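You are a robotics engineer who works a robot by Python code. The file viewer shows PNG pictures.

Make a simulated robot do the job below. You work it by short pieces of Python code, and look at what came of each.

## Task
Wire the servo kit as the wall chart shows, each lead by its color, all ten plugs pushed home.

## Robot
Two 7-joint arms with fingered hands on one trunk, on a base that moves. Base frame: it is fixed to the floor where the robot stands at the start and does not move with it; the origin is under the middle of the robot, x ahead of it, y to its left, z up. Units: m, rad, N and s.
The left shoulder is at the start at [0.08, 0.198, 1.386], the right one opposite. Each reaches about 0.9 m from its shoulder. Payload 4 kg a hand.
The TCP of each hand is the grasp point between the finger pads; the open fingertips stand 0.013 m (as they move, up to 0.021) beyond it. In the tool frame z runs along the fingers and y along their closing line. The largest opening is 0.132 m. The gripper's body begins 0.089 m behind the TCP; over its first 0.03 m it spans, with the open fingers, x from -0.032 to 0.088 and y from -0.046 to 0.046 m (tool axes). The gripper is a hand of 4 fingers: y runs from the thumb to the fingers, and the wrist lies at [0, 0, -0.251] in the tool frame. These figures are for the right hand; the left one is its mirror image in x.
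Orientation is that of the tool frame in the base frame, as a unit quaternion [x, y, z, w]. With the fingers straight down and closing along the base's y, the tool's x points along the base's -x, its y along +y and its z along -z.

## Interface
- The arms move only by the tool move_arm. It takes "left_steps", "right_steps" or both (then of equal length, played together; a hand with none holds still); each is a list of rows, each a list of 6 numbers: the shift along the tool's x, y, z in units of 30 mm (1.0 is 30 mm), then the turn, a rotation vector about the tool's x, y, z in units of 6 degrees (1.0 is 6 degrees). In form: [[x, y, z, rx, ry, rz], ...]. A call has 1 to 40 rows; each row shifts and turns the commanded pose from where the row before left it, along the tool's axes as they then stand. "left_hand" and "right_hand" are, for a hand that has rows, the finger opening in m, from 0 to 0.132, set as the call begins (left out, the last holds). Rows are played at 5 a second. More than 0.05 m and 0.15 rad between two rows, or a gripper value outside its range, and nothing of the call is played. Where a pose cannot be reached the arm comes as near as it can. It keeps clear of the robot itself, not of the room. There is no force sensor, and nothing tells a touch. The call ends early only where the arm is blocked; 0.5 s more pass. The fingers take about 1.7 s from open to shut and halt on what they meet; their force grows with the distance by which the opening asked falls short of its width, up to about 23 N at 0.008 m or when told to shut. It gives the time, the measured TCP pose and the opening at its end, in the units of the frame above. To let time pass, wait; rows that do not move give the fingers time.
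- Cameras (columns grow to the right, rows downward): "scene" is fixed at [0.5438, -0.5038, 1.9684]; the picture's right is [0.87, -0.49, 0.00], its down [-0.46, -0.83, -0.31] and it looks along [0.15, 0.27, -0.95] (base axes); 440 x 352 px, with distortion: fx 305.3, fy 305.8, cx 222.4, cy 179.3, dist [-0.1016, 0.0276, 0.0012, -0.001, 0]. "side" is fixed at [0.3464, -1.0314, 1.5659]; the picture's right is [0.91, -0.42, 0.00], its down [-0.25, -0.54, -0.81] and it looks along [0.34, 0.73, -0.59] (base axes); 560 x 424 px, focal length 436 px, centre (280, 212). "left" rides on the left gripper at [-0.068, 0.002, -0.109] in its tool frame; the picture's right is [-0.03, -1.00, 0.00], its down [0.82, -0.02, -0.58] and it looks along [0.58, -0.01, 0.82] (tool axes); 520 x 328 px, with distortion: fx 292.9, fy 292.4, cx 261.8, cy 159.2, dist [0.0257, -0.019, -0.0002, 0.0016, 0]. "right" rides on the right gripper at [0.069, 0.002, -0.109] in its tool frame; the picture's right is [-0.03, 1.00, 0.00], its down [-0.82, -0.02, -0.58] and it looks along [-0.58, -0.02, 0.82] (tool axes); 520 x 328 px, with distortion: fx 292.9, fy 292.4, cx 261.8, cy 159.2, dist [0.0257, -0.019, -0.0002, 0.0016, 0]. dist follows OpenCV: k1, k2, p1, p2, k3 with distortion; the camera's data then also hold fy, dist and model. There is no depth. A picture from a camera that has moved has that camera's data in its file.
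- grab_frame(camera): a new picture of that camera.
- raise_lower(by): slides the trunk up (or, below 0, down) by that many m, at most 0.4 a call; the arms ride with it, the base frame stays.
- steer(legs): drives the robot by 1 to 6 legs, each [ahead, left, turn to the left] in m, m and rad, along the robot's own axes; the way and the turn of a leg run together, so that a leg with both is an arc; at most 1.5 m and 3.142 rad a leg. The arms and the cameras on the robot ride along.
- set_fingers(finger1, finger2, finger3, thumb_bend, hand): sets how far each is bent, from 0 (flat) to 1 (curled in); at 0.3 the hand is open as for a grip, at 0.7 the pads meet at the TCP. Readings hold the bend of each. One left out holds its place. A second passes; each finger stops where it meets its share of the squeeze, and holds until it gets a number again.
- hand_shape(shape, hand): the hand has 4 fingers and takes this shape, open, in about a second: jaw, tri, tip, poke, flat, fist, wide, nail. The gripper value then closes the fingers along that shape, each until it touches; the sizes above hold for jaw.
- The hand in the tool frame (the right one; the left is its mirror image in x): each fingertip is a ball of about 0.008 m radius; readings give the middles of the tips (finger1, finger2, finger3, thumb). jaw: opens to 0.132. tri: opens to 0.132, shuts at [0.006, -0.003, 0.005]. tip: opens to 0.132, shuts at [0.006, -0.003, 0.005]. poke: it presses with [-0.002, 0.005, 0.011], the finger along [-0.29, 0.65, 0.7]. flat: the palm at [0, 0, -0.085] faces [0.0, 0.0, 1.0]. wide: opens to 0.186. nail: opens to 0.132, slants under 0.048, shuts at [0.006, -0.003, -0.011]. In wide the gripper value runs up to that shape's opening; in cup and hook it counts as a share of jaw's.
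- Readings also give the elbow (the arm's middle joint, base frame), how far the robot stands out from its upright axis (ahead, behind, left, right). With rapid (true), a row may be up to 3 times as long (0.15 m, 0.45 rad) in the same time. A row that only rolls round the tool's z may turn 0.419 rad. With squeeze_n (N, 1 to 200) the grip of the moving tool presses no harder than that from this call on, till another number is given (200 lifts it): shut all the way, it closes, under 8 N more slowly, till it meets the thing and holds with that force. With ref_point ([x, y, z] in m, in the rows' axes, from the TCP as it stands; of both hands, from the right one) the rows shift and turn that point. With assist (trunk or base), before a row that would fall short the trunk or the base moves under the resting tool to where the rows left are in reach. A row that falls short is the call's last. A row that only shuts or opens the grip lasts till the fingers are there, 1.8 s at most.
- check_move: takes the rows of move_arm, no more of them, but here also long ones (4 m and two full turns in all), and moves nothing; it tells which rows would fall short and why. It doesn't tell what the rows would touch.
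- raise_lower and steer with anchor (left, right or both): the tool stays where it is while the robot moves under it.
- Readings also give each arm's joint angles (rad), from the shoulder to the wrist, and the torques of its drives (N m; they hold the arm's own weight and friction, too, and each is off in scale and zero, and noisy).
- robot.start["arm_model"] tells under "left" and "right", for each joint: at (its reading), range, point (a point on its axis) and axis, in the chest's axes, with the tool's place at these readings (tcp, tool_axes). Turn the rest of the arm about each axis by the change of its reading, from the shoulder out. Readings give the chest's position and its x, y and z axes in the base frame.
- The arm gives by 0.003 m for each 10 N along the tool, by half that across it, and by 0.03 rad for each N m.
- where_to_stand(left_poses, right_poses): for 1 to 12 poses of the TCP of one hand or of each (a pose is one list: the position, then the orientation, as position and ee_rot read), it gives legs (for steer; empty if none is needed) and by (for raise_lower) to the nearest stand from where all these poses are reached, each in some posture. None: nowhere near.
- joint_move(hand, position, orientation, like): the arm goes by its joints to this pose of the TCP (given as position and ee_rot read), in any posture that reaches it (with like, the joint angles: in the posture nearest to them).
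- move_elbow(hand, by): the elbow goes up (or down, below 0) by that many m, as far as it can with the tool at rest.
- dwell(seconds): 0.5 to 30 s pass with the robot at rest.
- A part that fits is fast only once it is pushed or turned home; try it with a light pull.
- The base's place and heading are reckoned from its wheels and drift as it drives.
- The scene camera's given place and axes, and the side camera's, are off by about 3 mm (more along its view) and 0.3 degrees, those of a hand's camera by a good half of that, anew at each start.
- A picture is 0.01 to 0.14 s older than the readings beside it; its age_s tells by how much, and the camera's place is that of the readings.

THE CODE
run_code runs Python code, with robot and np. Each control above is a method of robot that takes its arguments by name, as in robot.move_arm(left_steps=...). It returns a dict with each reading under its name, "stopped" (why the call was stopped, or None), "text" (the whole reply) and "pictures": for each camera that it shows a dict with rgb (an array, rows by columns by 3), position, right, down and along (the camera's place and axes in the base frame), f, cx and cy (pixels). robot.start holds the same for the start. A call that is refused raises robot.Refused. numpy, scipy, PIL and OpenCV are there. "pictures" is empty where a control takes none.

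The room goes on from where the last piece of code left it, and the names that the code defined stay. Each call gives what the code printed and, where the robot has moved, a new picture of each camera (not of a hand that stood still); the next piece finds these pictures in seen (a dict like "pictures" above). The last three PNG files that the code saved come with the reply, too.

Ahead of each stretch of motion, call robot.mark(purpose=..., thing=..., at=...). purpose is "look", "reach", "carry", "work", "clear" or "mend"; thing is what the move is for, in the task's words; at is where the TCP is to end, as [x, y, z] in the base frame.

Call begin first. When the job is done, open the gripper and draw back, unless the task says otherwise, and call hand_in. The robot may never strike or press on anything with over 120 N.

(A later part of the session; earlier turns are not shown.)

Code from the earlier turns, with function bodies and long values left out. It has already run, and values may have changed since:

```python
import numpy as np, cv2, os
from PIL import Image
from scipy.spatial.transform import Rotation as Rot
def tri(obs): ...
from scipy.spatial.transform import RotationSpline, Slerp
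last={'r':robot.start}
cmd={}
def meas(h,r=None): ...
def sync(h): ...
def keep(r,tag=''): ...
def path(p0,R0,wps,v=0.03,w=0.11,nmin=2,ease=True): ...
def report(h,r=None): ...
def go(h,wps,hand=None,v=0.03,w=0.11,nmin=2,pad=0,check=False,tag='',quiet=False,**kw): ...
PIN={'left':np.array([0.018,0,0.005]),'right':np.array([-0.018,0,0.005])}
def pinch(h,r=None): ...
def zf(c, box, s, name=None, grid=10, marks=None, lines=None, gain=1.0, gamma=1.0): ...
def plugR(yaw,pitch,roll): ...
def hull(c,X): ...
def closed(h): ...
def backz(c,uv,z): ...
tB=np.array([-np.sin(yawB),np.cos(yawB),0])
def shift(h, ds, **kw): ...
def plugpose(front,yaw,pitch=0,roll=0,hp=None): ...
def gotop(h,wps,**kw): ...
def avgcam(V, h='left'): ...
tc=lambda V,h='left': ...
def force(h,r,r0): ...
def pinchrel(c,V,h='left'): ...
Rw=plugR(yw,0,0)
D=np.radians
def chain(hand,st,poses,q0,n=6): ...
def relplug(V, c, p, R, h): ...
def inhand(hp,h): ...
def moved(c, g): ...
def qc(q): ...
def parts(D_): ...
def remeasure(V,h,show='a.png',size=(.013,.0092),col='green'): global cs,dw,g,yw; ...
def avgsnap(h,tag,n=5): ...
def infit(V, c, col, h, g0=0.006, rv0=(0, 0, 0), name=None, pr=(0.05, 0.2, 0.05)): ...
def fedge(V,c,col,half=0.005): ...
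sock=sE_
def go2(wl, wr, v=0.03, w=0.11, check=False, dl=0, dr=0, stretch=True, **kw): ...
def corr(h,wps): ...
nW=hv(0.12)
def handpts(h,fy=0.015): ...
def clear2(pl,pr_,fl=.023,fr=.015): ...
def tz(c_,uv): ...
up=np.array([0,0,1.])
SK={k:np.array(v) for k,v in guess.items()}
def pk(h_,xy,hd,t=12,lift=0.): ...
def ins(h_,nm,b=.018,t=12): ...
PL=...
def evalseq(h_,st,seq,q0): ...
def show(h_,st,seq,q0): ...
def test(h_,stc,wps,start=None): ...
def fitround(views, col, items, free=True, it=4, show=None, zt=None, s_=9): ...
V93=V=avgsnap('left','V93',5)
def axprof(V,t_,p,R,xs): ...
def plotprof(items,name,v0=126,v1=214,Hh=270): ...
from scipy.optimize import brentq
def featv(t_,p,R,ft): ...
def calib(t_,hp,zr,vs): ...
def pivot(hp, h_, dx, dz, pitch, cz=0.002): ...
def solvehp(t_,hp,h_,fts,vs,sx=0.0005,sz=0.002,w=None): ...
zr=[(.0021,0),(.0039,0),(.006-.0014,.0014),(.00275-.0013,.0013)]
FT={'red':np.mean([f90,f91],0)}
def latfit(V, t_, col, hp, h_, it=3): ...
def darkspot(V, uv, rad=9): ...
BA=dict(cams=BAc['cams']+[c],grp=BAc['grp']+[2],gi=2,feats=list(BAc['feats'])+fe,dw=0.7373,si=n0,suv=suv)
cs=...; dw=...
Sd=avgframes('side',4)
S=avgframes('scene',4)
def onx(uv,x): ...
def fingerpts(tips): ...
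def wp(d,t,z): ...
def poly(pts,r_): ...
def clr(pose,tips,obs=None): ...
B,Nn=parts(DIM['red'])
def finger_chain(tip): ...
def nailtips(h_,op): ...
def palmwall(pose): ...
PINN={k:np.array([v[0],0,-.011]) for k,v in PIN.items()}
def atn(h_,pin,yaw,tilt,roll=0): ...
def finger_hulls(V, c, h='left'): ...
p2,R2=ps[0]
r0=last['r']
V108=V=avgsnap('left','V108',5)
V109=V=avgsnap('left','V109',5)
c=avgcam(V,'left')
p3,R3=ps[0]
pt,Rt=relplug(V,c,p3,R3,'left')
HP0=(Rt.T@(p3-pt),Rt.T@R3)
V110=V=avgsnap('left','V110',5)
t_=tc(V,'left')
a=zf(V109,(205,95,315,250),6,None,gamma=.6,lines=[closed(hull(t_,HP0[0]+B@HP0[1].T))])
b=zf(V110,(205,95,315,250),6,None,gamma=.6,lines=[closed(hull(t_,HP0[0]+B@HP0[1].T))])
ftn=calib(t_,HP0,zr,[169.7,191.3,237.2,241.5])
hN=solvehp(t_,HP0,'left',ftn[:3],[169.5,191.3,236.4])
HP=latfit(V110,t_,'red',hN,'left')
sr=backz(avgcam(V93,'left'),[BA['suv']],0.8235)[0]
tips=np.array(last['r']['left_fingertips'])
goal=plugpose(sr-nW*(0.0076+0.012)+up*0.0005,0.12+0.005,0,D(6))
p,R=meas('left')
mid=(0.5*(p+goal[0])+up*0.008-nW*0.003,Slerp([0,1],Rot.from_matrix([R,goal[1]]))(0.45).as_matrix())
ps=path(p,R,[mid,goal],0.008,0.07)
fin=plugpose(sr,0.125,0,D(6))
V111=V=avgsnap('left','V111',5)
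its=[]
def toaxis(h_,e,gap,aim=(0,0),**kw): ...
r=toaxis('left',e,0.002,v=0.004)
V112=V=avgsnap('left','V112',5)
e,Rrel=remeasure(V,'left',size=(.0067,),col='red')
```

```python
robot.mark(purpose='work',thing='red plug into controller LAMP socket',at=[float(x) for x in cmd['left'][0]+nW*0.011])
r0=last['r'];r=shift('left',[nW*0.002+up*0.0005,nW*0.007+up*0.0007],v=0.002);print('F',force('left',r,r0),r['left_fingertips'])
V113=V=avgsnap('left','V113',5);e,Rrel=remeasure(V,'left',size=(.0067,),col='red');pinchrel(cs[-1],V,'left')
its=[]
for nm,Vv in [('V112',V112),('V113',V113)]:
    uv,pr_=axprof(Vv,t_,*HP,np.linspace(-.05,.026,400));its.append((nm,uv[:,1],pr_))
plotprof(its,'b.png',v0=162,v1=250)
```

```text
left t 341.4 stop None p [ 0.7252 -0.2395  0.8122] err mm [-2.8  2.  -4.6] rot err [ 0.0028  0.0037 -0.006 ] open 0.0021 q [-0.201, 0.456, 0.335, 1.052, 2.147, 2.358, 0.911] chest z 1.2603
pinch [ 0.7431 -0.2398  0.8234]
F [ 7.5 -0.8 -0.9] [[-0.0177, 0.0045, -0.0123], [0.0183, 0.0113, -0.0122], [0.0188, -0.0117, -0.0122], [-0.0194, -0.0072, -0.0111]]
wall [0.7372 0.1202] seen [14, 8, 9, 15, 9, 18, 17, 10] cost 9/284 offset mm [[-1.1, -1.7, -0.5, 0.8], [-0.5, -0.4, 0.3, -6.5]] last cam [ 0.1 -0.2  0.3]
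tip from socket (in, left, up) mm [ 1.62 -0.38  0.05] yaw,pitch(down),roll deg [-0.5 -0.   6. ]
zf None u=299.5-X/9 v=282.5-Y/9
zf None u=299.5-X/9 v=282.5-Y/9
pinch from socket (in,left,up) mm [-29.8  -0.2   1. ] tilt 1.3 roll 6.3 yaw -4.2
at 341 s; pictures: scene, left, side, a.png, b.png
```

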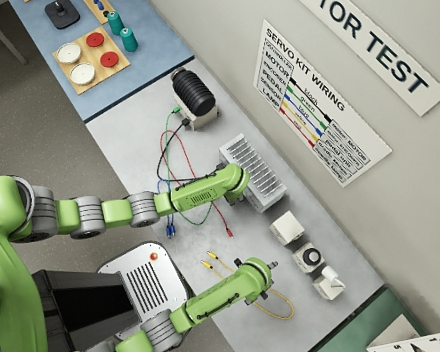

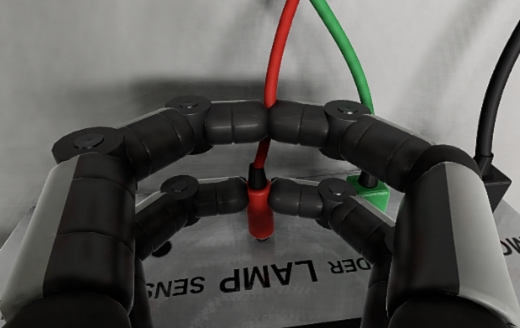

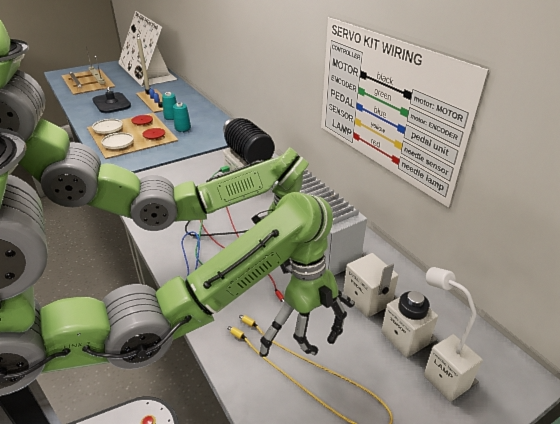

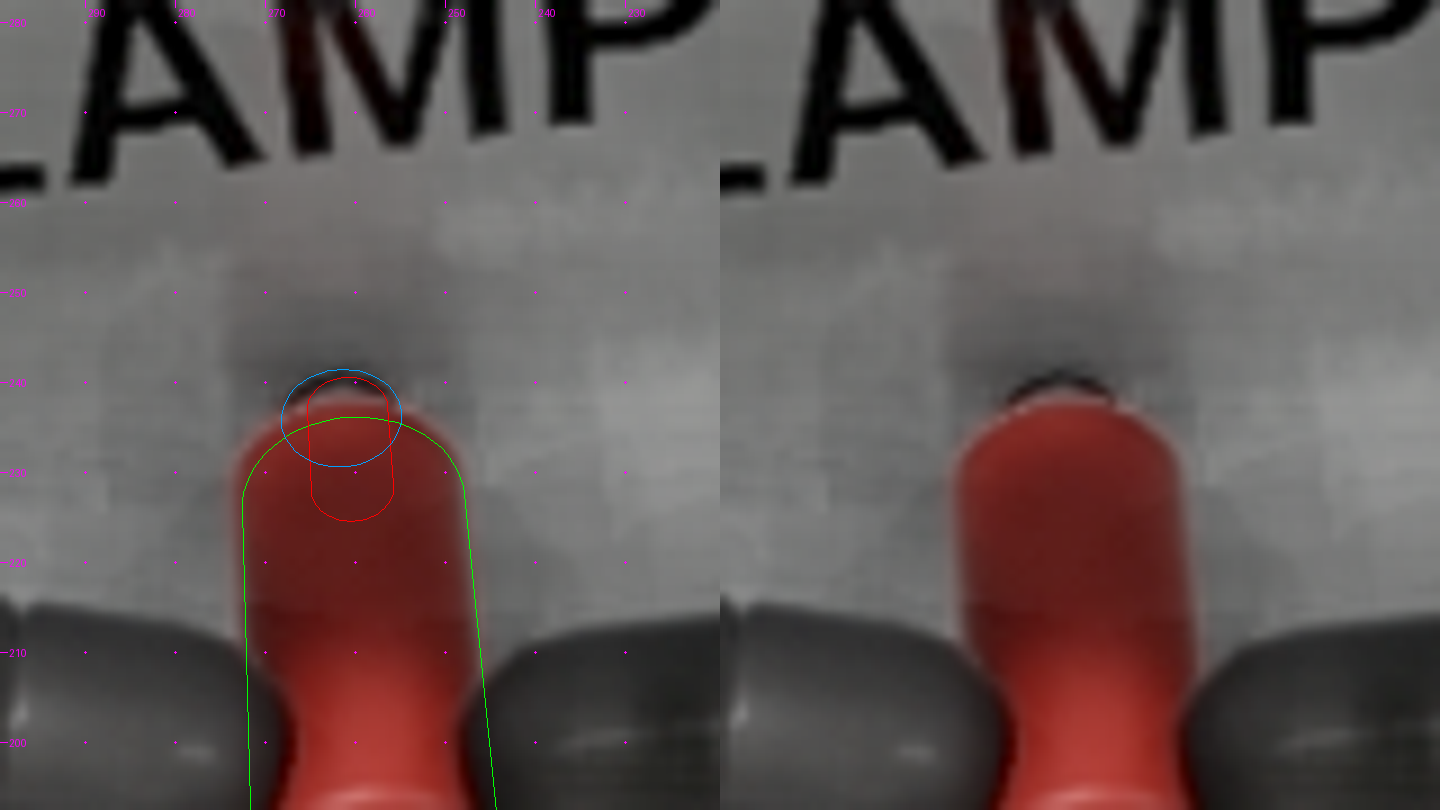

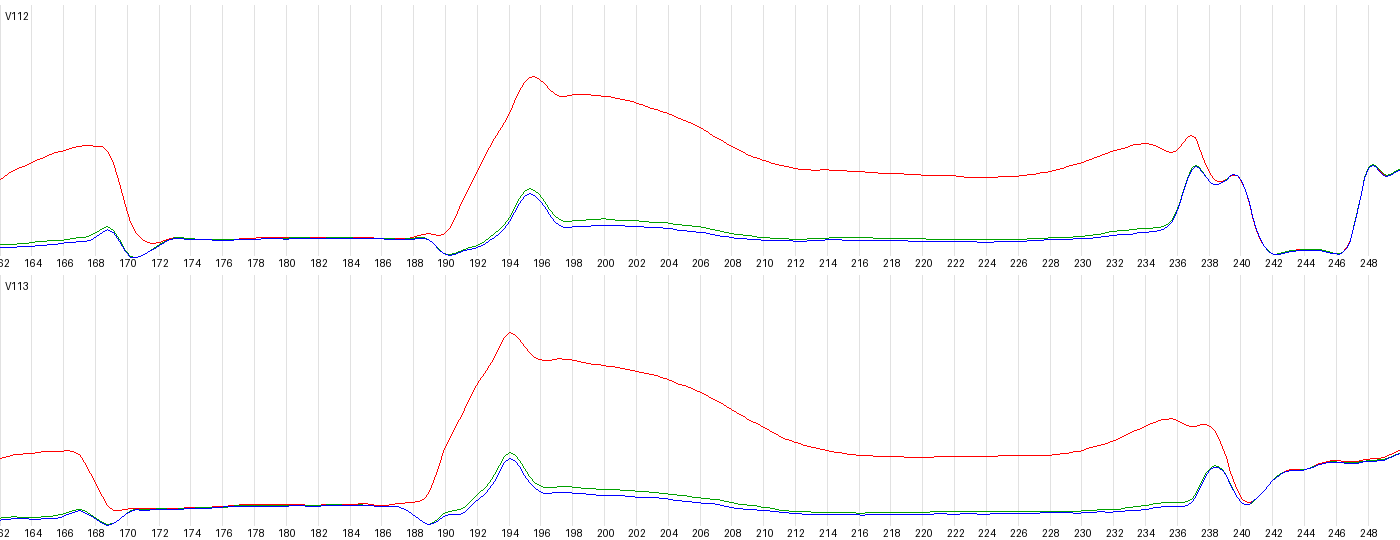

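```python
def roundgap(V,c_,col,vBf,pitch=0.):
    # gap between body and wall from the body's front edge in the picture, the pin being in the socket
    ft=FT[col][2]
    f_=lambda g_:featv(c_,sock-(Rw@plugR(0,-pitch,0))[:,0]*g_,Rw@plugR(0,-pitch,0),ft)-vBf
    return brentq(f_,-.01,.02)
def edgeBf(V,hp,h_,col,v0,ch=1):
    uv,pr_=axprof(V,tc(V,h_),*hp,np.linspace(-.05,.026,800));v=uv[:,1];k=np.abs(v-v0)<2.5;d_=np.abs(np.gradient(pr_[:,ch],v));return v[k][d_[k].argmax()]
FT['red']=np.array(ftn);print('gap',1e3*roundgap(V113,cs[-1],'red',237.5,D(2.3)))
r=shift('left',[up*0.0014+Rw[:,1]*0.0006,up*0.002+Rw[:,1]*0.0006+nW*0.003],v=0.0015);print('F',force('left',r,r0),r['left_fingertips'])
V114=V=avgsnap('left','V114',5);e,Rrel=remeasure(V,'left',size=(.0067,),col='red');pinchrel(cs[-1],V,'left')
its=[]
for nm,Vv in [('V113',V113),('V114',V114)]:
    uv,pr_=axprof(Vv,t_,*HP,np.linspace(-.05,.026,400));its.append((nm,uv[:,1],pr_))
plotprof(its,'b.png',v0=162,v1=250)
```

```text
gap 4.540001257282303
left t 343.1 stop None p [ 0.7278 -0.2395  0.8146] err mm [-3.1  1.1 -4.2] rot err [-0.0012  0.0054 -0.0039] open 0.0021 q [-0.197, 0.471, 0.328, 1.04, 2.154, 2.351, 0.913] chest z 1.2603
pinch [ 0.7457 -0.2397  0.8257]
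F [8.  0.3 1.2] [[-0.0172, 0.0024, -0.0119], [0.0183, 0.0113, -0.0122], [0.0188, -0.0117, -0.0122], [-0.0194, -0.0072, -0.0111]]
wall [0.7372 0.121 ] seen [14, 8, 8, 15, 9, 17, 17, 10] cost 9/280 offset mm [[-1.1, -1.7, -0.5, 0.9], [-0.5, -0.3, 0.4, -7.6]] last cam [ 0.1 -0.   0.3]
tip from socket (in, left, up) mm [ 4.71 -0.16  1.6 ] yaw,pitch(down),roll deg [-0.6  0.1  5.9]
zf None u=299.5-X/9 v=282.5-Y/9
zf None u=299.5-X/9 v=282.5-Y/9
pinch from socket (in,left,up) mm [-26.7   0.1   2.6] tilt 1.1 roll 6.2 yaw -4.3
at 343 s; pictures: scene, left, side, a.png, b.png
```

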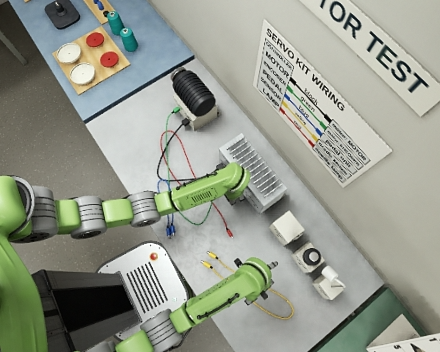

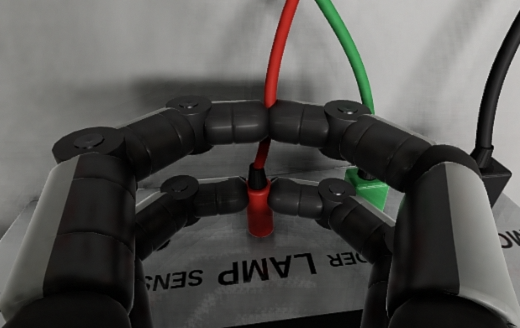

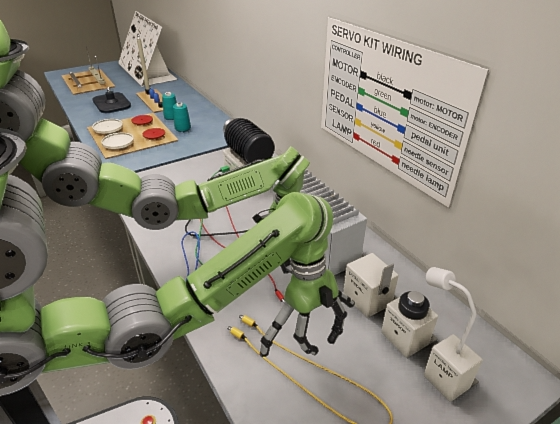

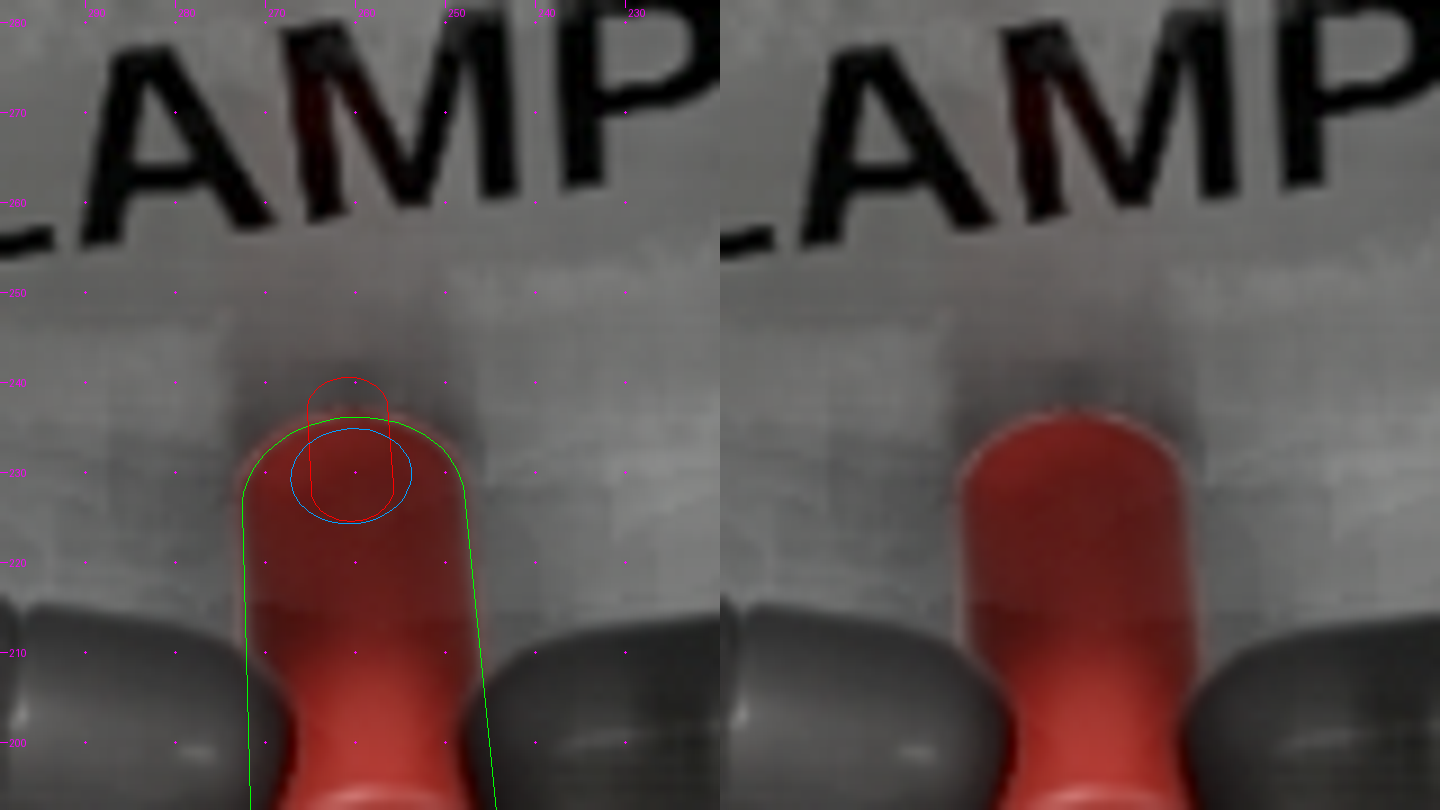

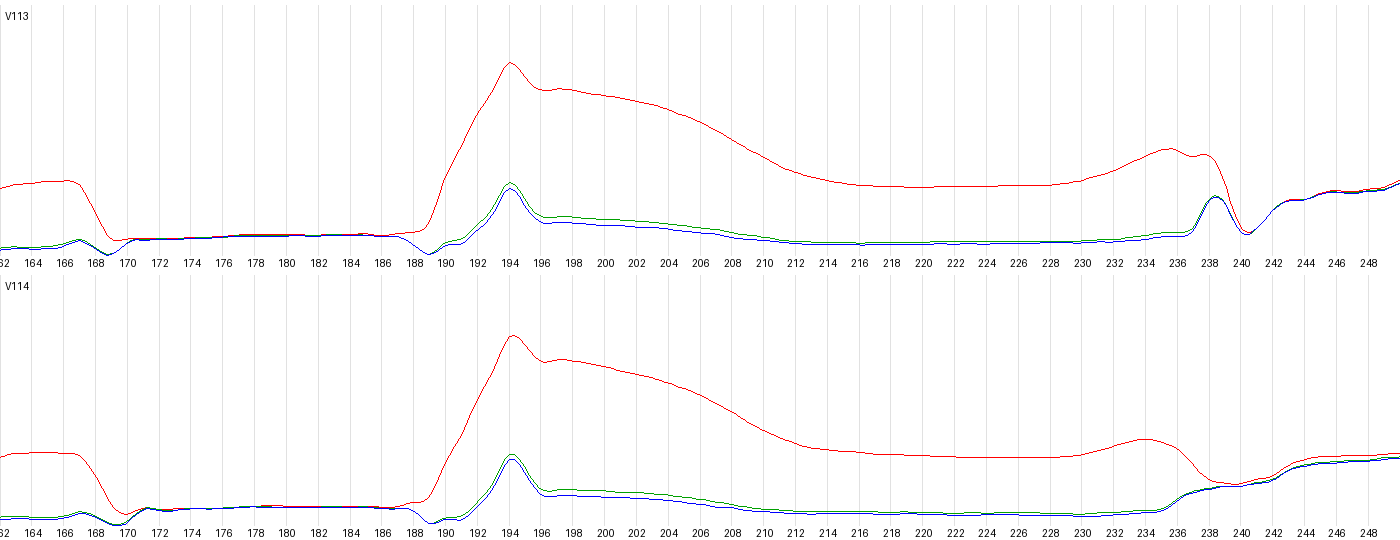

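```python
print('gap',1e3*roundgap(V114,cs[-1],'red',235.9,D(1)))
r=shift('left',[up*0.0006+nW*0.0035],v=0.0015);print('F',force('left',r,r0),r['left_fingertips'])
V115=V=avgsnap('left','V115',5);e,Rrel=remeasure(V,'left',size=(.0067,),col='red');pinchrel(cs[-1],V,'left')
its=[]
for nm,Vv in [('V114',V114),('V115',V115)]:
    uv,pr_=axprof(Vv,t_,*HP,np.linspace(-.05,.026,400));its.append((nm,uv[:,1],pr_))
plotprof(its,'b.png',v0=162,v1=250)
for v_ in (233,234,235,236): print(v_,round(1e3*roundgap(V,cs[-1],'red',v_),2))
```

```text
gap 1.0767104071587368
left t 344.2 stop None p [ 0.7313 -0.2396  0.8152] err mm [-3.1  0.5 -4.2] rot err [-0.0012  0.0055 -0.0059] open 0.0021 q [-0.195, 0.483, 0.323, 1.03, 2.157, 2.347, 0.915] chest z 1.2603
pinch [ 0.7492 -0.2399  0.8263]
F [11.2  0.1 -0.1] [[-0.0172, 0.0024, -0.0119], [0.0183, 0.0113, -0.0122], [0.0188, -0.0117, -0.0122], [-0.0194, -0.0072, -0.0111]]
wall [0.7372 0.121 ] seen [14, 7, 8, 14, 9, 17, 17, 10] cost 9/276 offset mm [[-1.1, -1.8, -0.5, 0.9], [-0.7, -0.3, 0.3, -6.9]] last cam [-0.1  0.   0.1]
tip from socket (in, left, up) mm [ 7.17 -0.22  2.15] yaw,pitch(down),roll deg [-0.6  0.1  5.9]
zf None u=299.5-X/9 v=282.5-Y/9
zf None u=299.5-X/9 v=282.5-Y/9
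pinch from socket (in,left,up) mm [-24.2   0.    3.2] tilt 1.1 roll 6.2 yaw -4.3
233 0.19
234 -0.54
235 -1.28
236 -2.02
at 344 s; pictures: scene, side, a.png, b.png
```

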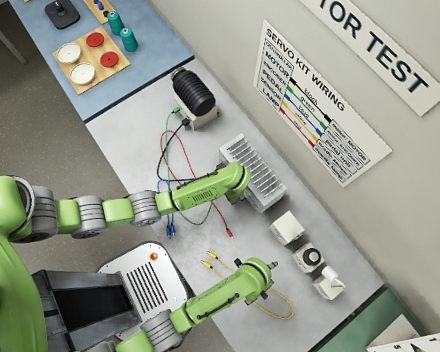

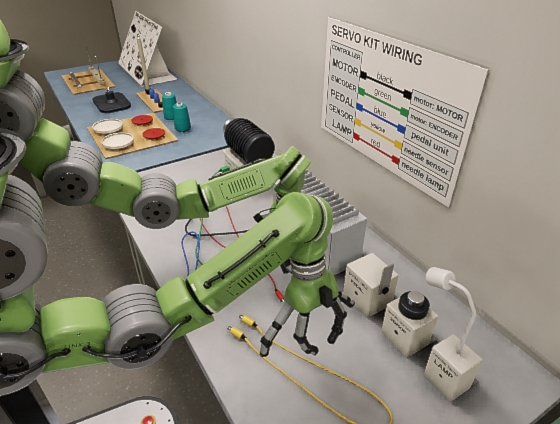

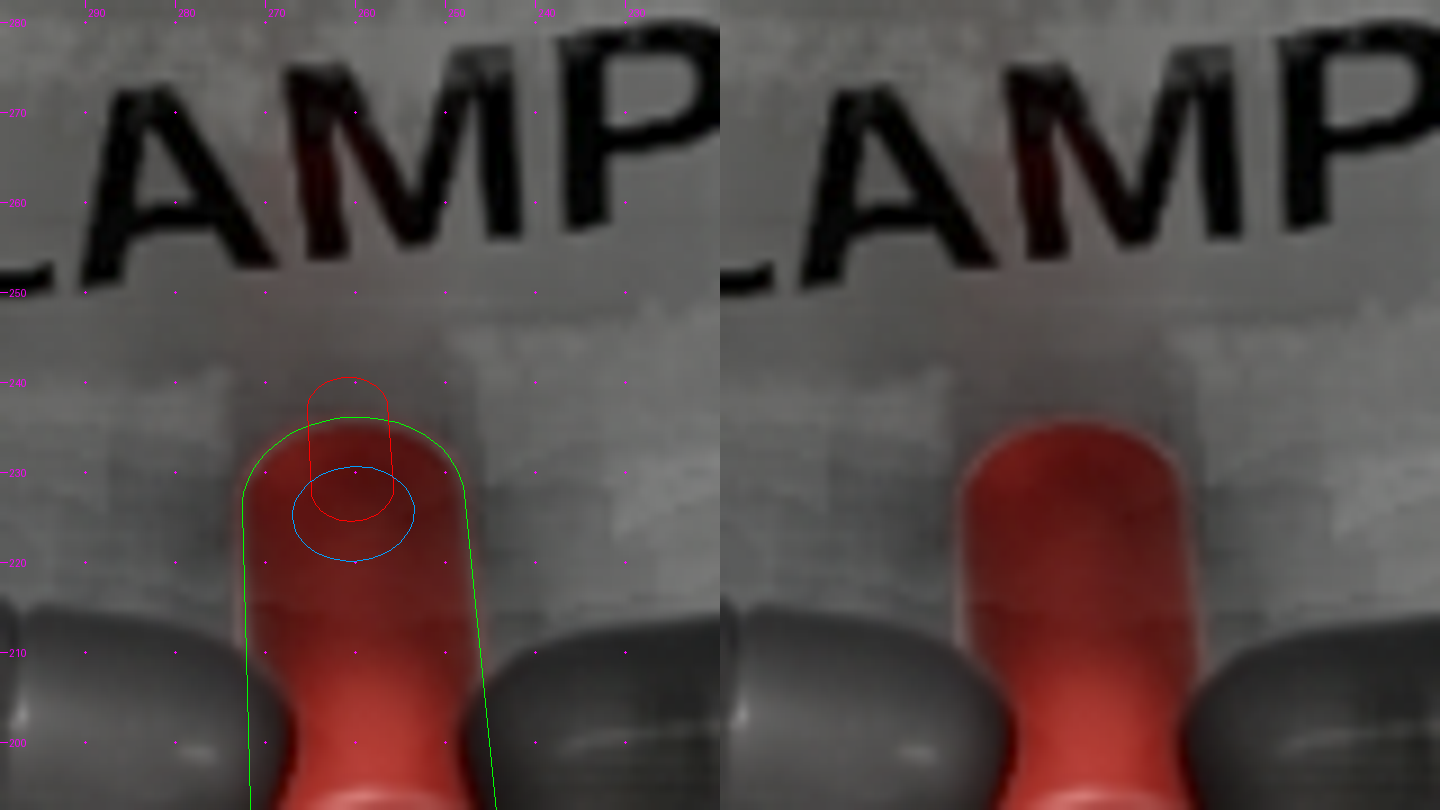

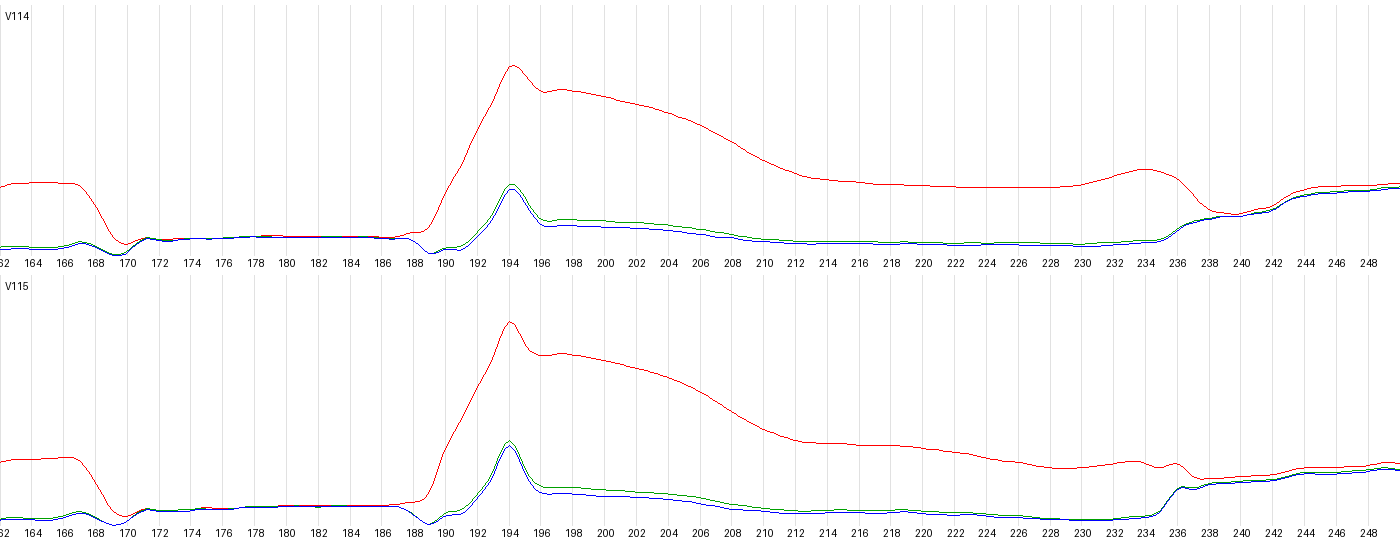

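```python
r=shift('left',[up*0.0003+nW*0.002],v=0.001);print('F',force('left',r,r0),r['left_fingertips'])
V116=V=avgsnap('left','V116',5);e,Rrel=remeasure(V,'left',size=(.0067,),col='red');pinchrel(cs[-1],V,'left')
vB=edgeBf(V,HP,'left','red',235);print(vB,round(1e3*roundgap(V,cs[-1],'red',vB),2),edgeBf(V115,HP,'left','red',235))
```

```text
left t 345.3 stop None p [ 0.7316 -0.2397  0.8151] err mm [-4.8  0.2 -4.6] rot err [-0.0012  0.0054 -0.0039] open 0.0021 q [-0.195, 0.49, 0.318, 1.025, 2.162, 2.34, 0.92] chest z 1.2582
pinch [ 0.7495 -0.2399  0.8262]
F [14.4 -0.9 -0.4] [[-0.0172, 0.0024, -0.0119], [0.0183, 0.0113, -0.0122], [0.0188, -0.0117, -0.0122], [-0.0194, -0.0072, -0.0111]]
wall [0.7372 0.121 ] seen [13, 7, 8, 14, 9, 17, 16, 10] cost 9/274 offset mm [[-1.1, -1.8, -0.5, 0.7], [-0.7, -0.3, 0.2, -6.7]] last cam [-0.1  0.   0.1]
tip from socket (in, left, up) mm [ 7.43 -0.29  2.07] yaw,pitch(down),roll deg [-0.5  0.1  5.9]
zf None u=299.5-X/9 v=282.5-Y/9
zf None u=299.5-X/9 v=282.5-Y/9
pinch from socket (in,left,up) mm [-24.   -0.1   3.1] tilt 1.1 roll 6.2 yaw -4.2
235.0519465823317 -1.47 235.4237412993895
at 345 s; pictures: scene, side, a.png
```

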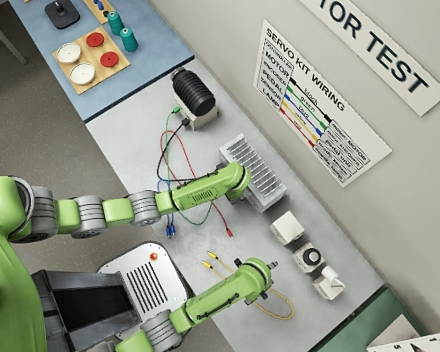

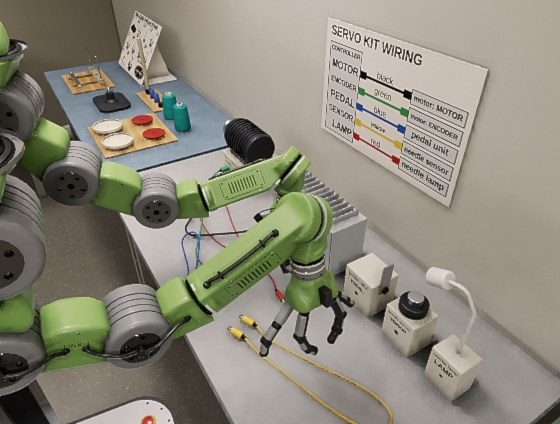

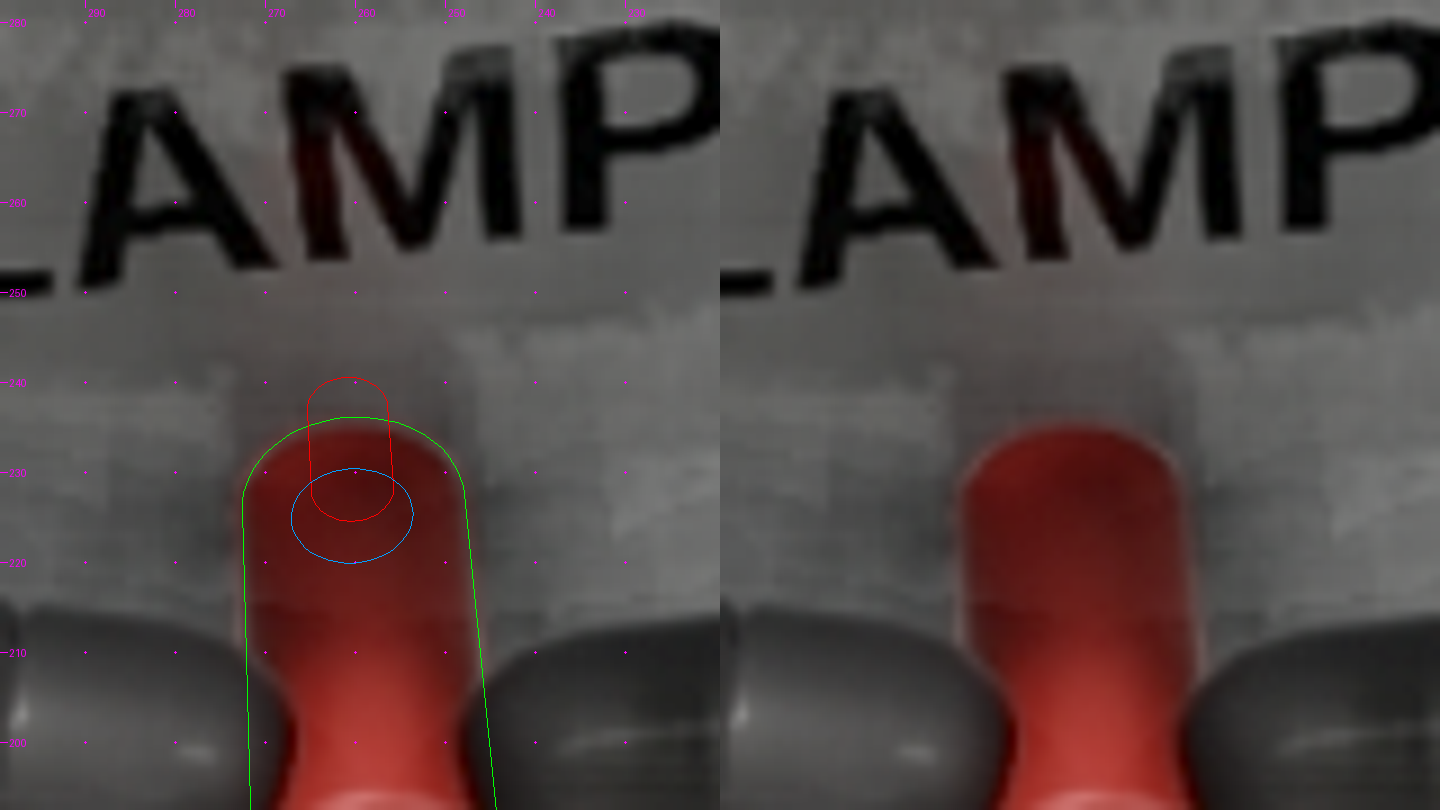

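```python
robot.mark(purpose='work',thing='red plug: light pull to check it',at=[float(x) for x in cmd['left'][0]-nW*0.007])
r=shift('left',[-nW*0.0068-up*0.0014],v=0.003);print('F',force('left',r,r0),r['left_fingertips'])
V117=V=avgsnap('left','V117',5);e,Rrel=remeasure(V,'left',size=(.0067,),col='red');pinchrel(cs[-1],V,'left')
vB=edgeBf(V,HP,'left','red',235.5);g_=roundgap(V,cs[-1],'red',vB);print(vB,round(1e3*g_,2))
if g_<-0.0008:
    robot.mark(purpose='clear',thing='red plug in controller LAMP socket',at=[float(x) for x in cmd['left'][0]])
    r=keep(robot.move_arm(left_steps=[[0.]*6],left_hand=0.019));print(r['left_fingertips'])
    V118=V=avgsnap('left','V118',5);e,Rrel=remeasure(V,'left',show=None,col='red');vB=edgeBf(V,HP,'left','red',235.5);print(vB,round(1e3*roundgap(V,cs[-1],'red',vB),2))
    zf(V,(170,80,390,290),5,'b.png',gamma=.7)
```

```text
left t 346.4 stop None p [ 0.7308 -0.2397  0.8151] err mm [ 1.2  1.  -3.2] rot err [ 0.0008  0.0035 -0.004 ] open 0.0021 q [-0.199, 0.473, 0.33, 1.04, 2.15, 2.353, 0.911] chest z 1.2591
pinch [ 0.7487 -0.24    0.8263]
F [1.1 0.5 1.5] [[-0.0172, 0.0024, -0.0119], [0.0183, 0.0113, -0.0122], [0.0188, -0.0117, -0.0122], [-0.0194, -0.0072, -0.0111]]
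wall [0.7372 0.1212] seen [13, 7, 8, 14, 9, 17, 16, 10] cost 9/274 offset mm [[-1.2, -1.8, -0.5, 0.5], [-0.8, -0.5, 0.2, -6.9]] last cam [-0.1 -0.2  0.1]
tip from socket (in, left, up) mm [ 6.58 -0.34  2.28] yaw,pitch(down),roll deg [-0.6  0.   6. ]
zf None u=299.5-X/9 v=282.5-Y/9
zf None u=299.5-X/9 v=282.5-Y/9
pinch from socket (in,left,up) mm [-24.8  -0.1   3.3] tilt 1.2 roll 6.3 yaw -4.2
235.54748520083393 -1.24
[[-0.0193, 0.0185, -0.0101], [0.0175, 0.0185, -0.0115], [0.0184, -0.017, -0.0108], [-0.0185, -0.0171, -0.0112]]
wall [0.7372 0.1206] seen [14, 8, 9, 15, 9, 17, 17, 11] cost 9/284 offset mm [[-1.1, -1.7, -0.5, 0.7], [-0.6, -0.3, 0.4, -6.9]] last cam [ 0.  -0.1  0.5]
tip from socket (in, left, up) mm [ 6.81 -0.79  2.69] yaw,pitch(down),roll deg [-0.8 -0.   6.2]
234.67930506684507 -1.41
zf b.png u=389.5-X/5 v=289.5-Y/5
at 348 s; pictures: scene, left, side, a.png, b.png
```

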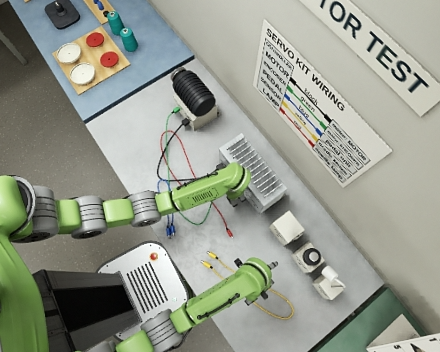

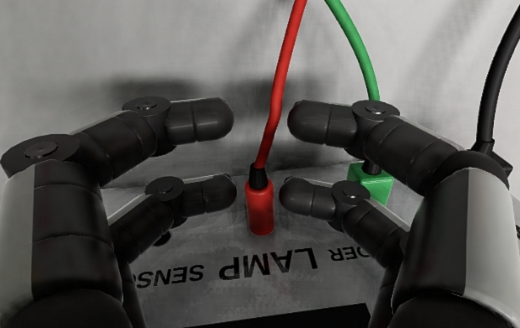

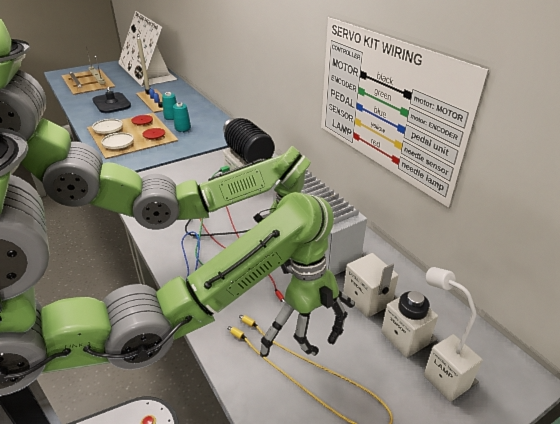

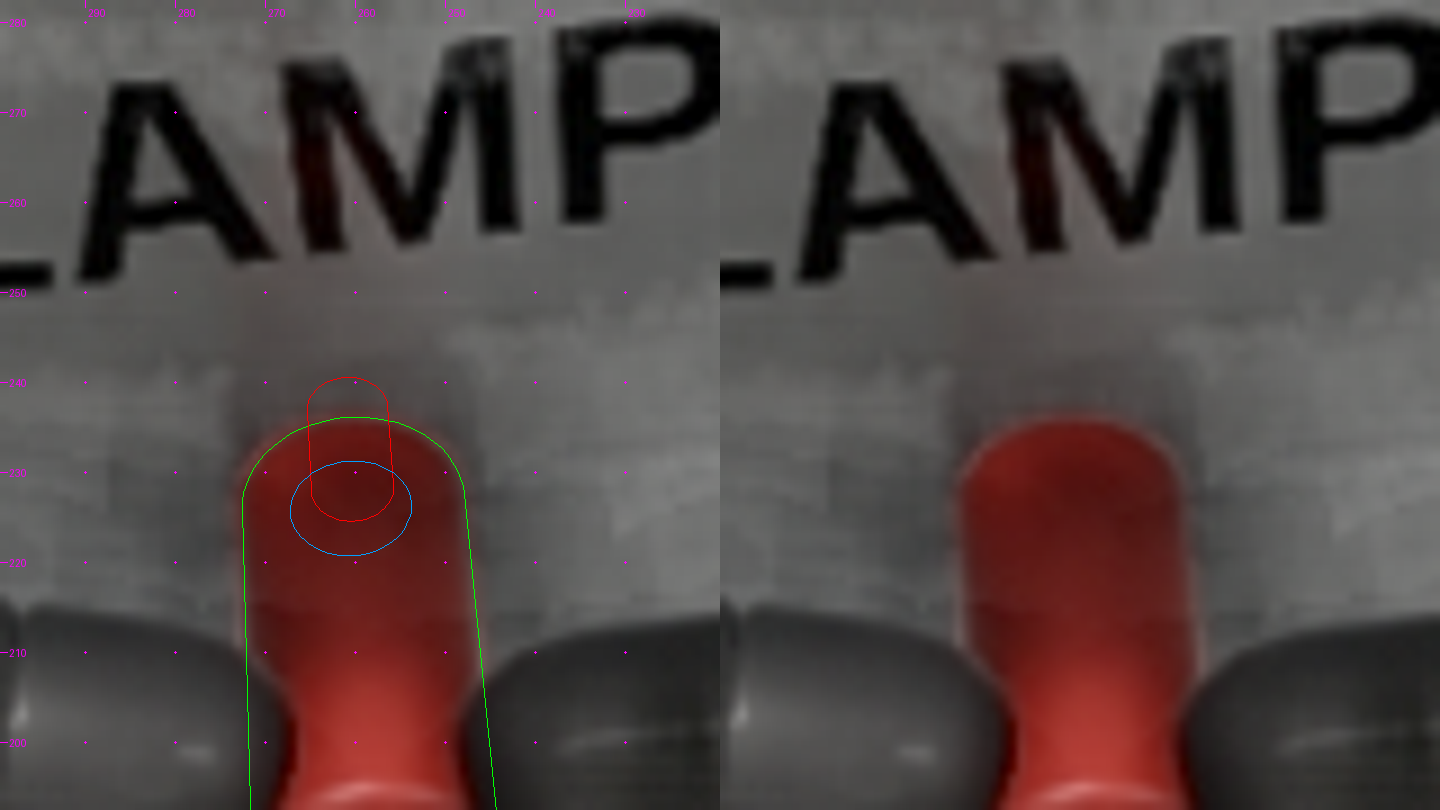

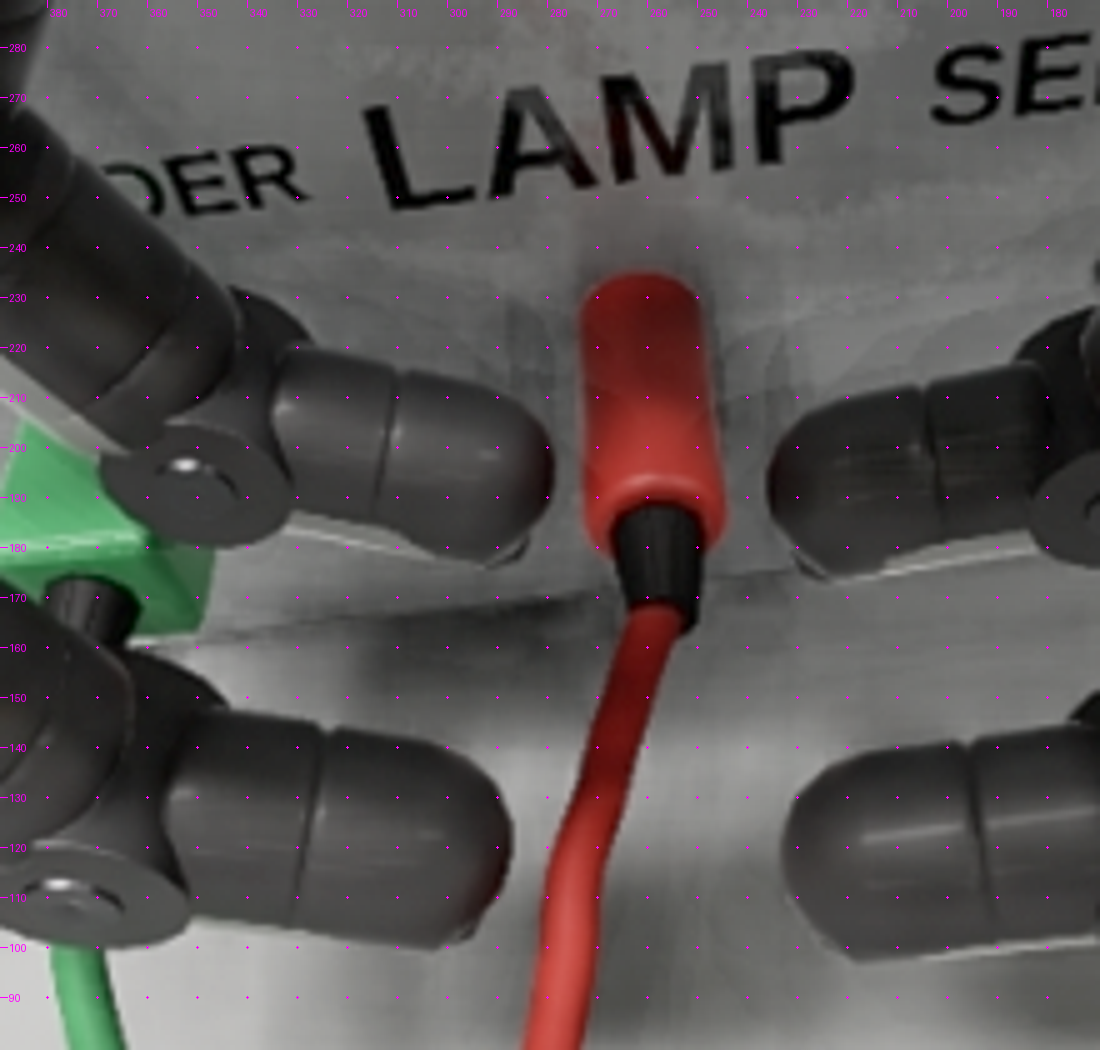

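```python
ZT=0.7802
for nm,a,b in [('head left end',(324.5,268.5),(430,274)),('head right end',(333.7,278),(448.5,280.5)),('neck bend',(344,286),(473,313))]:
    X,_e=tri([(S,a),(Sd,b)]);print(nm,np.round(X,4),'d %.3f t %.3f'%(dw-X@nW,X@tB),_e)
print('t lamp',SK['lamp']@tB,'t sen',SK['sen']@tB,'t ped',SK['ped']@tB)
def pkn(h_,xy,hd,lift=0.): R_=plugR(D(hd),0,0);return atn(h_,np.r_[xy,0.789+lift]+R_@[-.022,0,0],D(hd),0)
def insn(h_,nm,b=.023,ro=0): return atn(h_,SK[nm]-nW*b,0.12,D(1),D(ro))
r=last['r'];qL=r['left_joint angles'];qR=r['right_joint angles']
def shown(h_,st,seq,q0):
    poses=[];nm=[]
    for a,b,ro in seq: poses+=[pkn(h_,*PL[a]),insn(h_,b,.06,ro),insn(h_,b,ro=ro)];nm+=[a,b+'-',b]
    for n,(q,e,m,s,P_) in zip(nm,chain(h_,st,poses,q0)):
        if not n.endswith('-'): print('  ',h_[0],'%-6s'%n,np.round(q,2),'e %.3f m %.2f s %.3f'%(e,m,s),'elbow',np.round(P_[3],2))
for st in [(0.131,-0.361,0.004,1.259),(0.131,-0.361,0.004,1.19),(0.18,-0.361,0.004,1.259)]:
    print(st)
    shown('right',st,[('R2','lamp',12),('Y2','cSEN',8),('Y1','sen',-12)],qR)
    shown('left',st,[('B2','cPED',8),('B1','ped',-15)],qL)
```

```text
head left end [ 0.8242 -0.6411  1.0213] d -0.004 t -0.734 [array([-0.4, -0. ]), array([ 0.6, -0.1])]
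head right end [ 0.8295 -0.6764  1.0351] d -0.005 t -0.769 [array([-0.1, -0. ]), array([ 0.2, -0. ])]
neck bend [ 0.8585 -0.7215  0.9861] d -0.028 t -0.818 [array([-0.4, -0. ]), array([ 0.8, -0.1])]
t lamp -0.8165895515198875 t sen -0.6969096623297544 t ped -0.5670660818227153
(0.131, -0.361, 0.004, 1.259)
   r R2     [-0.43  0.41  0.09  1.36  2.25  2.37  2.66] e 0.000 m 0.35 s 0.097 elbow [ 0.24 -0.12 -0.28]
   r lamp   [ 0.37  1.19 -0.17  0.4   2.77  1.81  0.5 ] e 0.006 m 0.09 s 0.009 elbow [ 0.37 -0.31 -0.12]
   r Y2     [-0.3  -0.41  1.1   1.1   2.34  2.24 -0.99] e 0.000 m 0.52 s 0.112 elbow [ 0.14 -0.18 -0.26]
   r cSEN   [-0.41  0.77  0.09  0.84  2.6   2.02  1.21] e 0.000 m 0.26 s 0.070 elbow [ 0.32 -0.09 -0.2 ]
   r Y1     [-0.29 -0.55  1.1   1.26  2.32  2.28 -1.02] e 0.000 m 0.55 s 0.105 elbow [ 0.11 -0.19 -0.27]
   r sen    [0.01 0.53 0.47 0.69 2.26 2.03 0.74] e 0.000 m 0.60 s 0.082 elbow [ 0.32 -0.2  -0.2 ]
   l B2     [-0.27 -0.68  0.91  1.64  2.24  2.39 -0.89] e 0.000 m 0.47 s 0.087 elbow [ 0.05  0.21 -0.29]
   l cPED   [-0.38  0.69  0.31  0.66  2.28  2.12  1.33] e 0.000 m 0.58 s 0.065 elbow [ 0.33  0.1  -0.19]
   l B1     [-0.3  -0.72  0.91  1.68  2.25  2.38 -0.91] e 0.000 m 0.43 s 0.086 elbow [ 0.04  0.21 -0.28]
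   l ped    [-0.45  0.95 -0.04  0.66  2.83  1.71  1.6 ] e 0.000 m 0.03 s 0.046 elbow [ 0.34  0.07 -0.17]
(0.131, -0.361, 0.004, 1.19)
   r R2     [-0.43  0.17  0.75  1.01  2.14  2.52  2.54] e 0.000 m 0.34 s 0.101 elbow [ 0.25 -0.12 -0.24]
   r lamp   [ 0.37  1.09 -0.01  0.58  2.58  2.17  0.35] e 0.000 m 0.28 s 0.035 elbow [ 0.37 -0.31 -0.12]
   r Y2     [-0.3  -0.49  1.36  1.04  2.19  2.46 -1.14] e 0.000 m 0.30 s 0.098 elbow [ 0.15 -0.17 -0.23]
   r cSEN   [-0.41  0.67  0.43  0.73  2.48  2.22  1.11] e 0.000 m 0.38 s 0.080 elbow [ 0.33 -0.09 -0.17]
   r Y1     [-0.29 -0.64  1.37  1.21  2.15  2.51 -1.19] e 0.000 m 0.29 s 0.091 elbow [ 0.11 -0.19 -0.24]
   r sen    [0.01 0.48 0.76 0.57 2.16 2.19 0.62] e 0.000 m 0.53 s 0.088 elbow [ 0.33 -0.2  -0.17]
   l B2     [-0.27 -0.87  1.31  1.53  2.09  2.58 -1.04] e 0.000 m 0.28 s 0.080 elbow [ 0.05  0.21 -0.24]
   l cPED   [-0.38  0.62  0.63  0.51  2.17  2.29  1.2 ] e 0.000 m 0.48 s 0.074 elbow [ 0.33  0.1  -0.15]
   l B1     [-0.3  -0.91  1.28  1.59  2.08  2.59 -1.08] e 0.000 m 0.24 s 0.078 elbow [ 0.04  0.21 -0.25]
   l ped    [-0.45  0.92  0.05  0.83  2.69  2.01  1.51] e 0.000 m 0.17 s 0.066 elbow [ 0.34  0.07 -0.17]
(0.18, -0.361, 0.004, 1.259)
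   r R2     [-0.48  0.21  0.23  1.48  2.17  2.48  2.62] e 0.000 m 0.38 s 0.087 elbow [ 0.2  -0.13 -0.3 ]
   r lamp   [0.4  0.74 0.18 0.76 2.56 2.2  0.31] e 0.000 m 0.30 s 0.065 elbow [ 0.33 -0.3  -0.2 ]
   r Y2     [-0.35 -0.57  1.07  1.32  2.3   2.3  -0.98] e 0.000 m 0.56 s 0.102 elbow [ 0.1  -0.19 -0.27]
   r cSEN   [-0.45  0.46  0.41  0.94  2.52  2.16  1.18] e 0.000 m 0.34 s 0.100 elbow [ 0.28 -0.1  -0.23]
   r Y1     [-0.34 -0.67  1.01  1.5   2.28  2.34 -1.01] e 0.000 m 0.48 s 0.094 elbow [ 0.06 -0.2  -0.28]
   r sen    [0.01 0.21 0.85 0.68 2.23 2.09 0.7 ] e 0.000 m 0.64 s 0.104 elbow [ 0.28 -0.2  -0.22]
   l B2     [-0.33 -0.73  0.73  1.89  2.21  2.43 -0.87] e 0.000 m 0.42 s 0.075 elbow [ 0.01  0.22 -0.29]
   l cPED   [-0.42  0.34  0.75  0.61  2.24  2.2   1.31] e 0.000 m 0.58 s 0.091 elbow [ 0.28  0.11 -0.2 ]
   l B1     [-0.37 -0.77  0.71  1.94  2.22  2.42 -0.88] e 0.000 m 0.39 s 0.074 elbow [-0.01  0.23 -0.29]
   l ped    [-0.49  0.69  0.06  1.02  2.71  1.95  1.56] e 0.000 m 0.15 s 0.089 elbow [ 0.3   0.08 -0.23]
at 348 s; pictures: none, as the robot has not moved
```

```python
p,R=meas('left');tips=np.array(last['r']['left_fingertips'])
wl=[(p+up*0.022-nW*0.004,R),atn('left',[0.69,-0.235,0.895],D(-8),D(2),D(3)),atn('left',[0.475,-0.205,0.925],D(-100),0)]
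ps=path(p,R,wl,0.03,0.11);print([clr(a,tips)['green'][0] for a in ps[:6]],[palmwall(a) for a in ps[:6]])
go('left',corr('left',wl),check=True)
robot.mark(purpose='clear',thing='left hand off the red plug, to wait over the blue lead',at=[float(x) for x in wl[-1][0]])
r=gotop('left',wl)
robot.mark(purpose='reach',thing='second red plug, for the needle lamp',at=[0.654,-0.352,0.80])
r=keep(robot.raise_lower(by=-0.05));print(r['stopped'],r['chest position']);sync('left');sync('right')
r=keep(robot.hand_shape(shape='nail',hand='right'));print(r['right_fingertips']);PIN['right']=PINN['right'].copy()
print(pinch('left'),pinch('right'))
cp=np.array(r['chest position'])
test('left',cp,[pkn('left',*PL['B2'],lift=.03),pkn('left',*PL['B1']),pkn('left',*PL['B1'],lift=.05),insn('left','cPED',.06,8),insn('left','cPED',ro=8)])
test('right',cp,[pkn('right',(0.6548,-0.392),-87,lift=.04),pkn('right',(0.6548,-0.392),-87),pkn('right',(0.6548,-0.392),-87,lift=.05),insn('right','lamp',.06,5),insn('right','lamp',.02,5)])
```

```text
[14, 31, 54, 70, 78, 88] [5, 11, 32, 54, 68, 81]
20 rows every row is in reach
left fingertips at the last pose, as now bent (base frame): [[0.462, -0.166, 0.925], [0.456, -0.201, 0.926], [0.491, -0.207, 0.926], [0.498, -0.17, 0.926]]
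left t 351.9 stop None p [ 0.4782 -0.1858  0.9141] err mm [ 1.3  2.1 -2.5] rot err [ 0.0018  0.0014 -0.0024] open 0.0199 q [-0.082, -1.059, 1.667, 1.452, 1.874, 2.834, -1.358] chest z 1.255
None [0.1324, -0.3635, 1.2089]
[[0.0175, 0.074, 0.0047], [-0.0184, 0.0725, 0.006], [-0.0176, -0.072, 0.0058], [0.0179, -0.0737, 0.0056]]
[ 0.4735 -0.2041  0.8768] [ 0.6316 -0.6094  0.862 ]
   left 7 every row is in reach
   right 8 every row is in reach
at 354 s; pictures: scene, right, left, side
```

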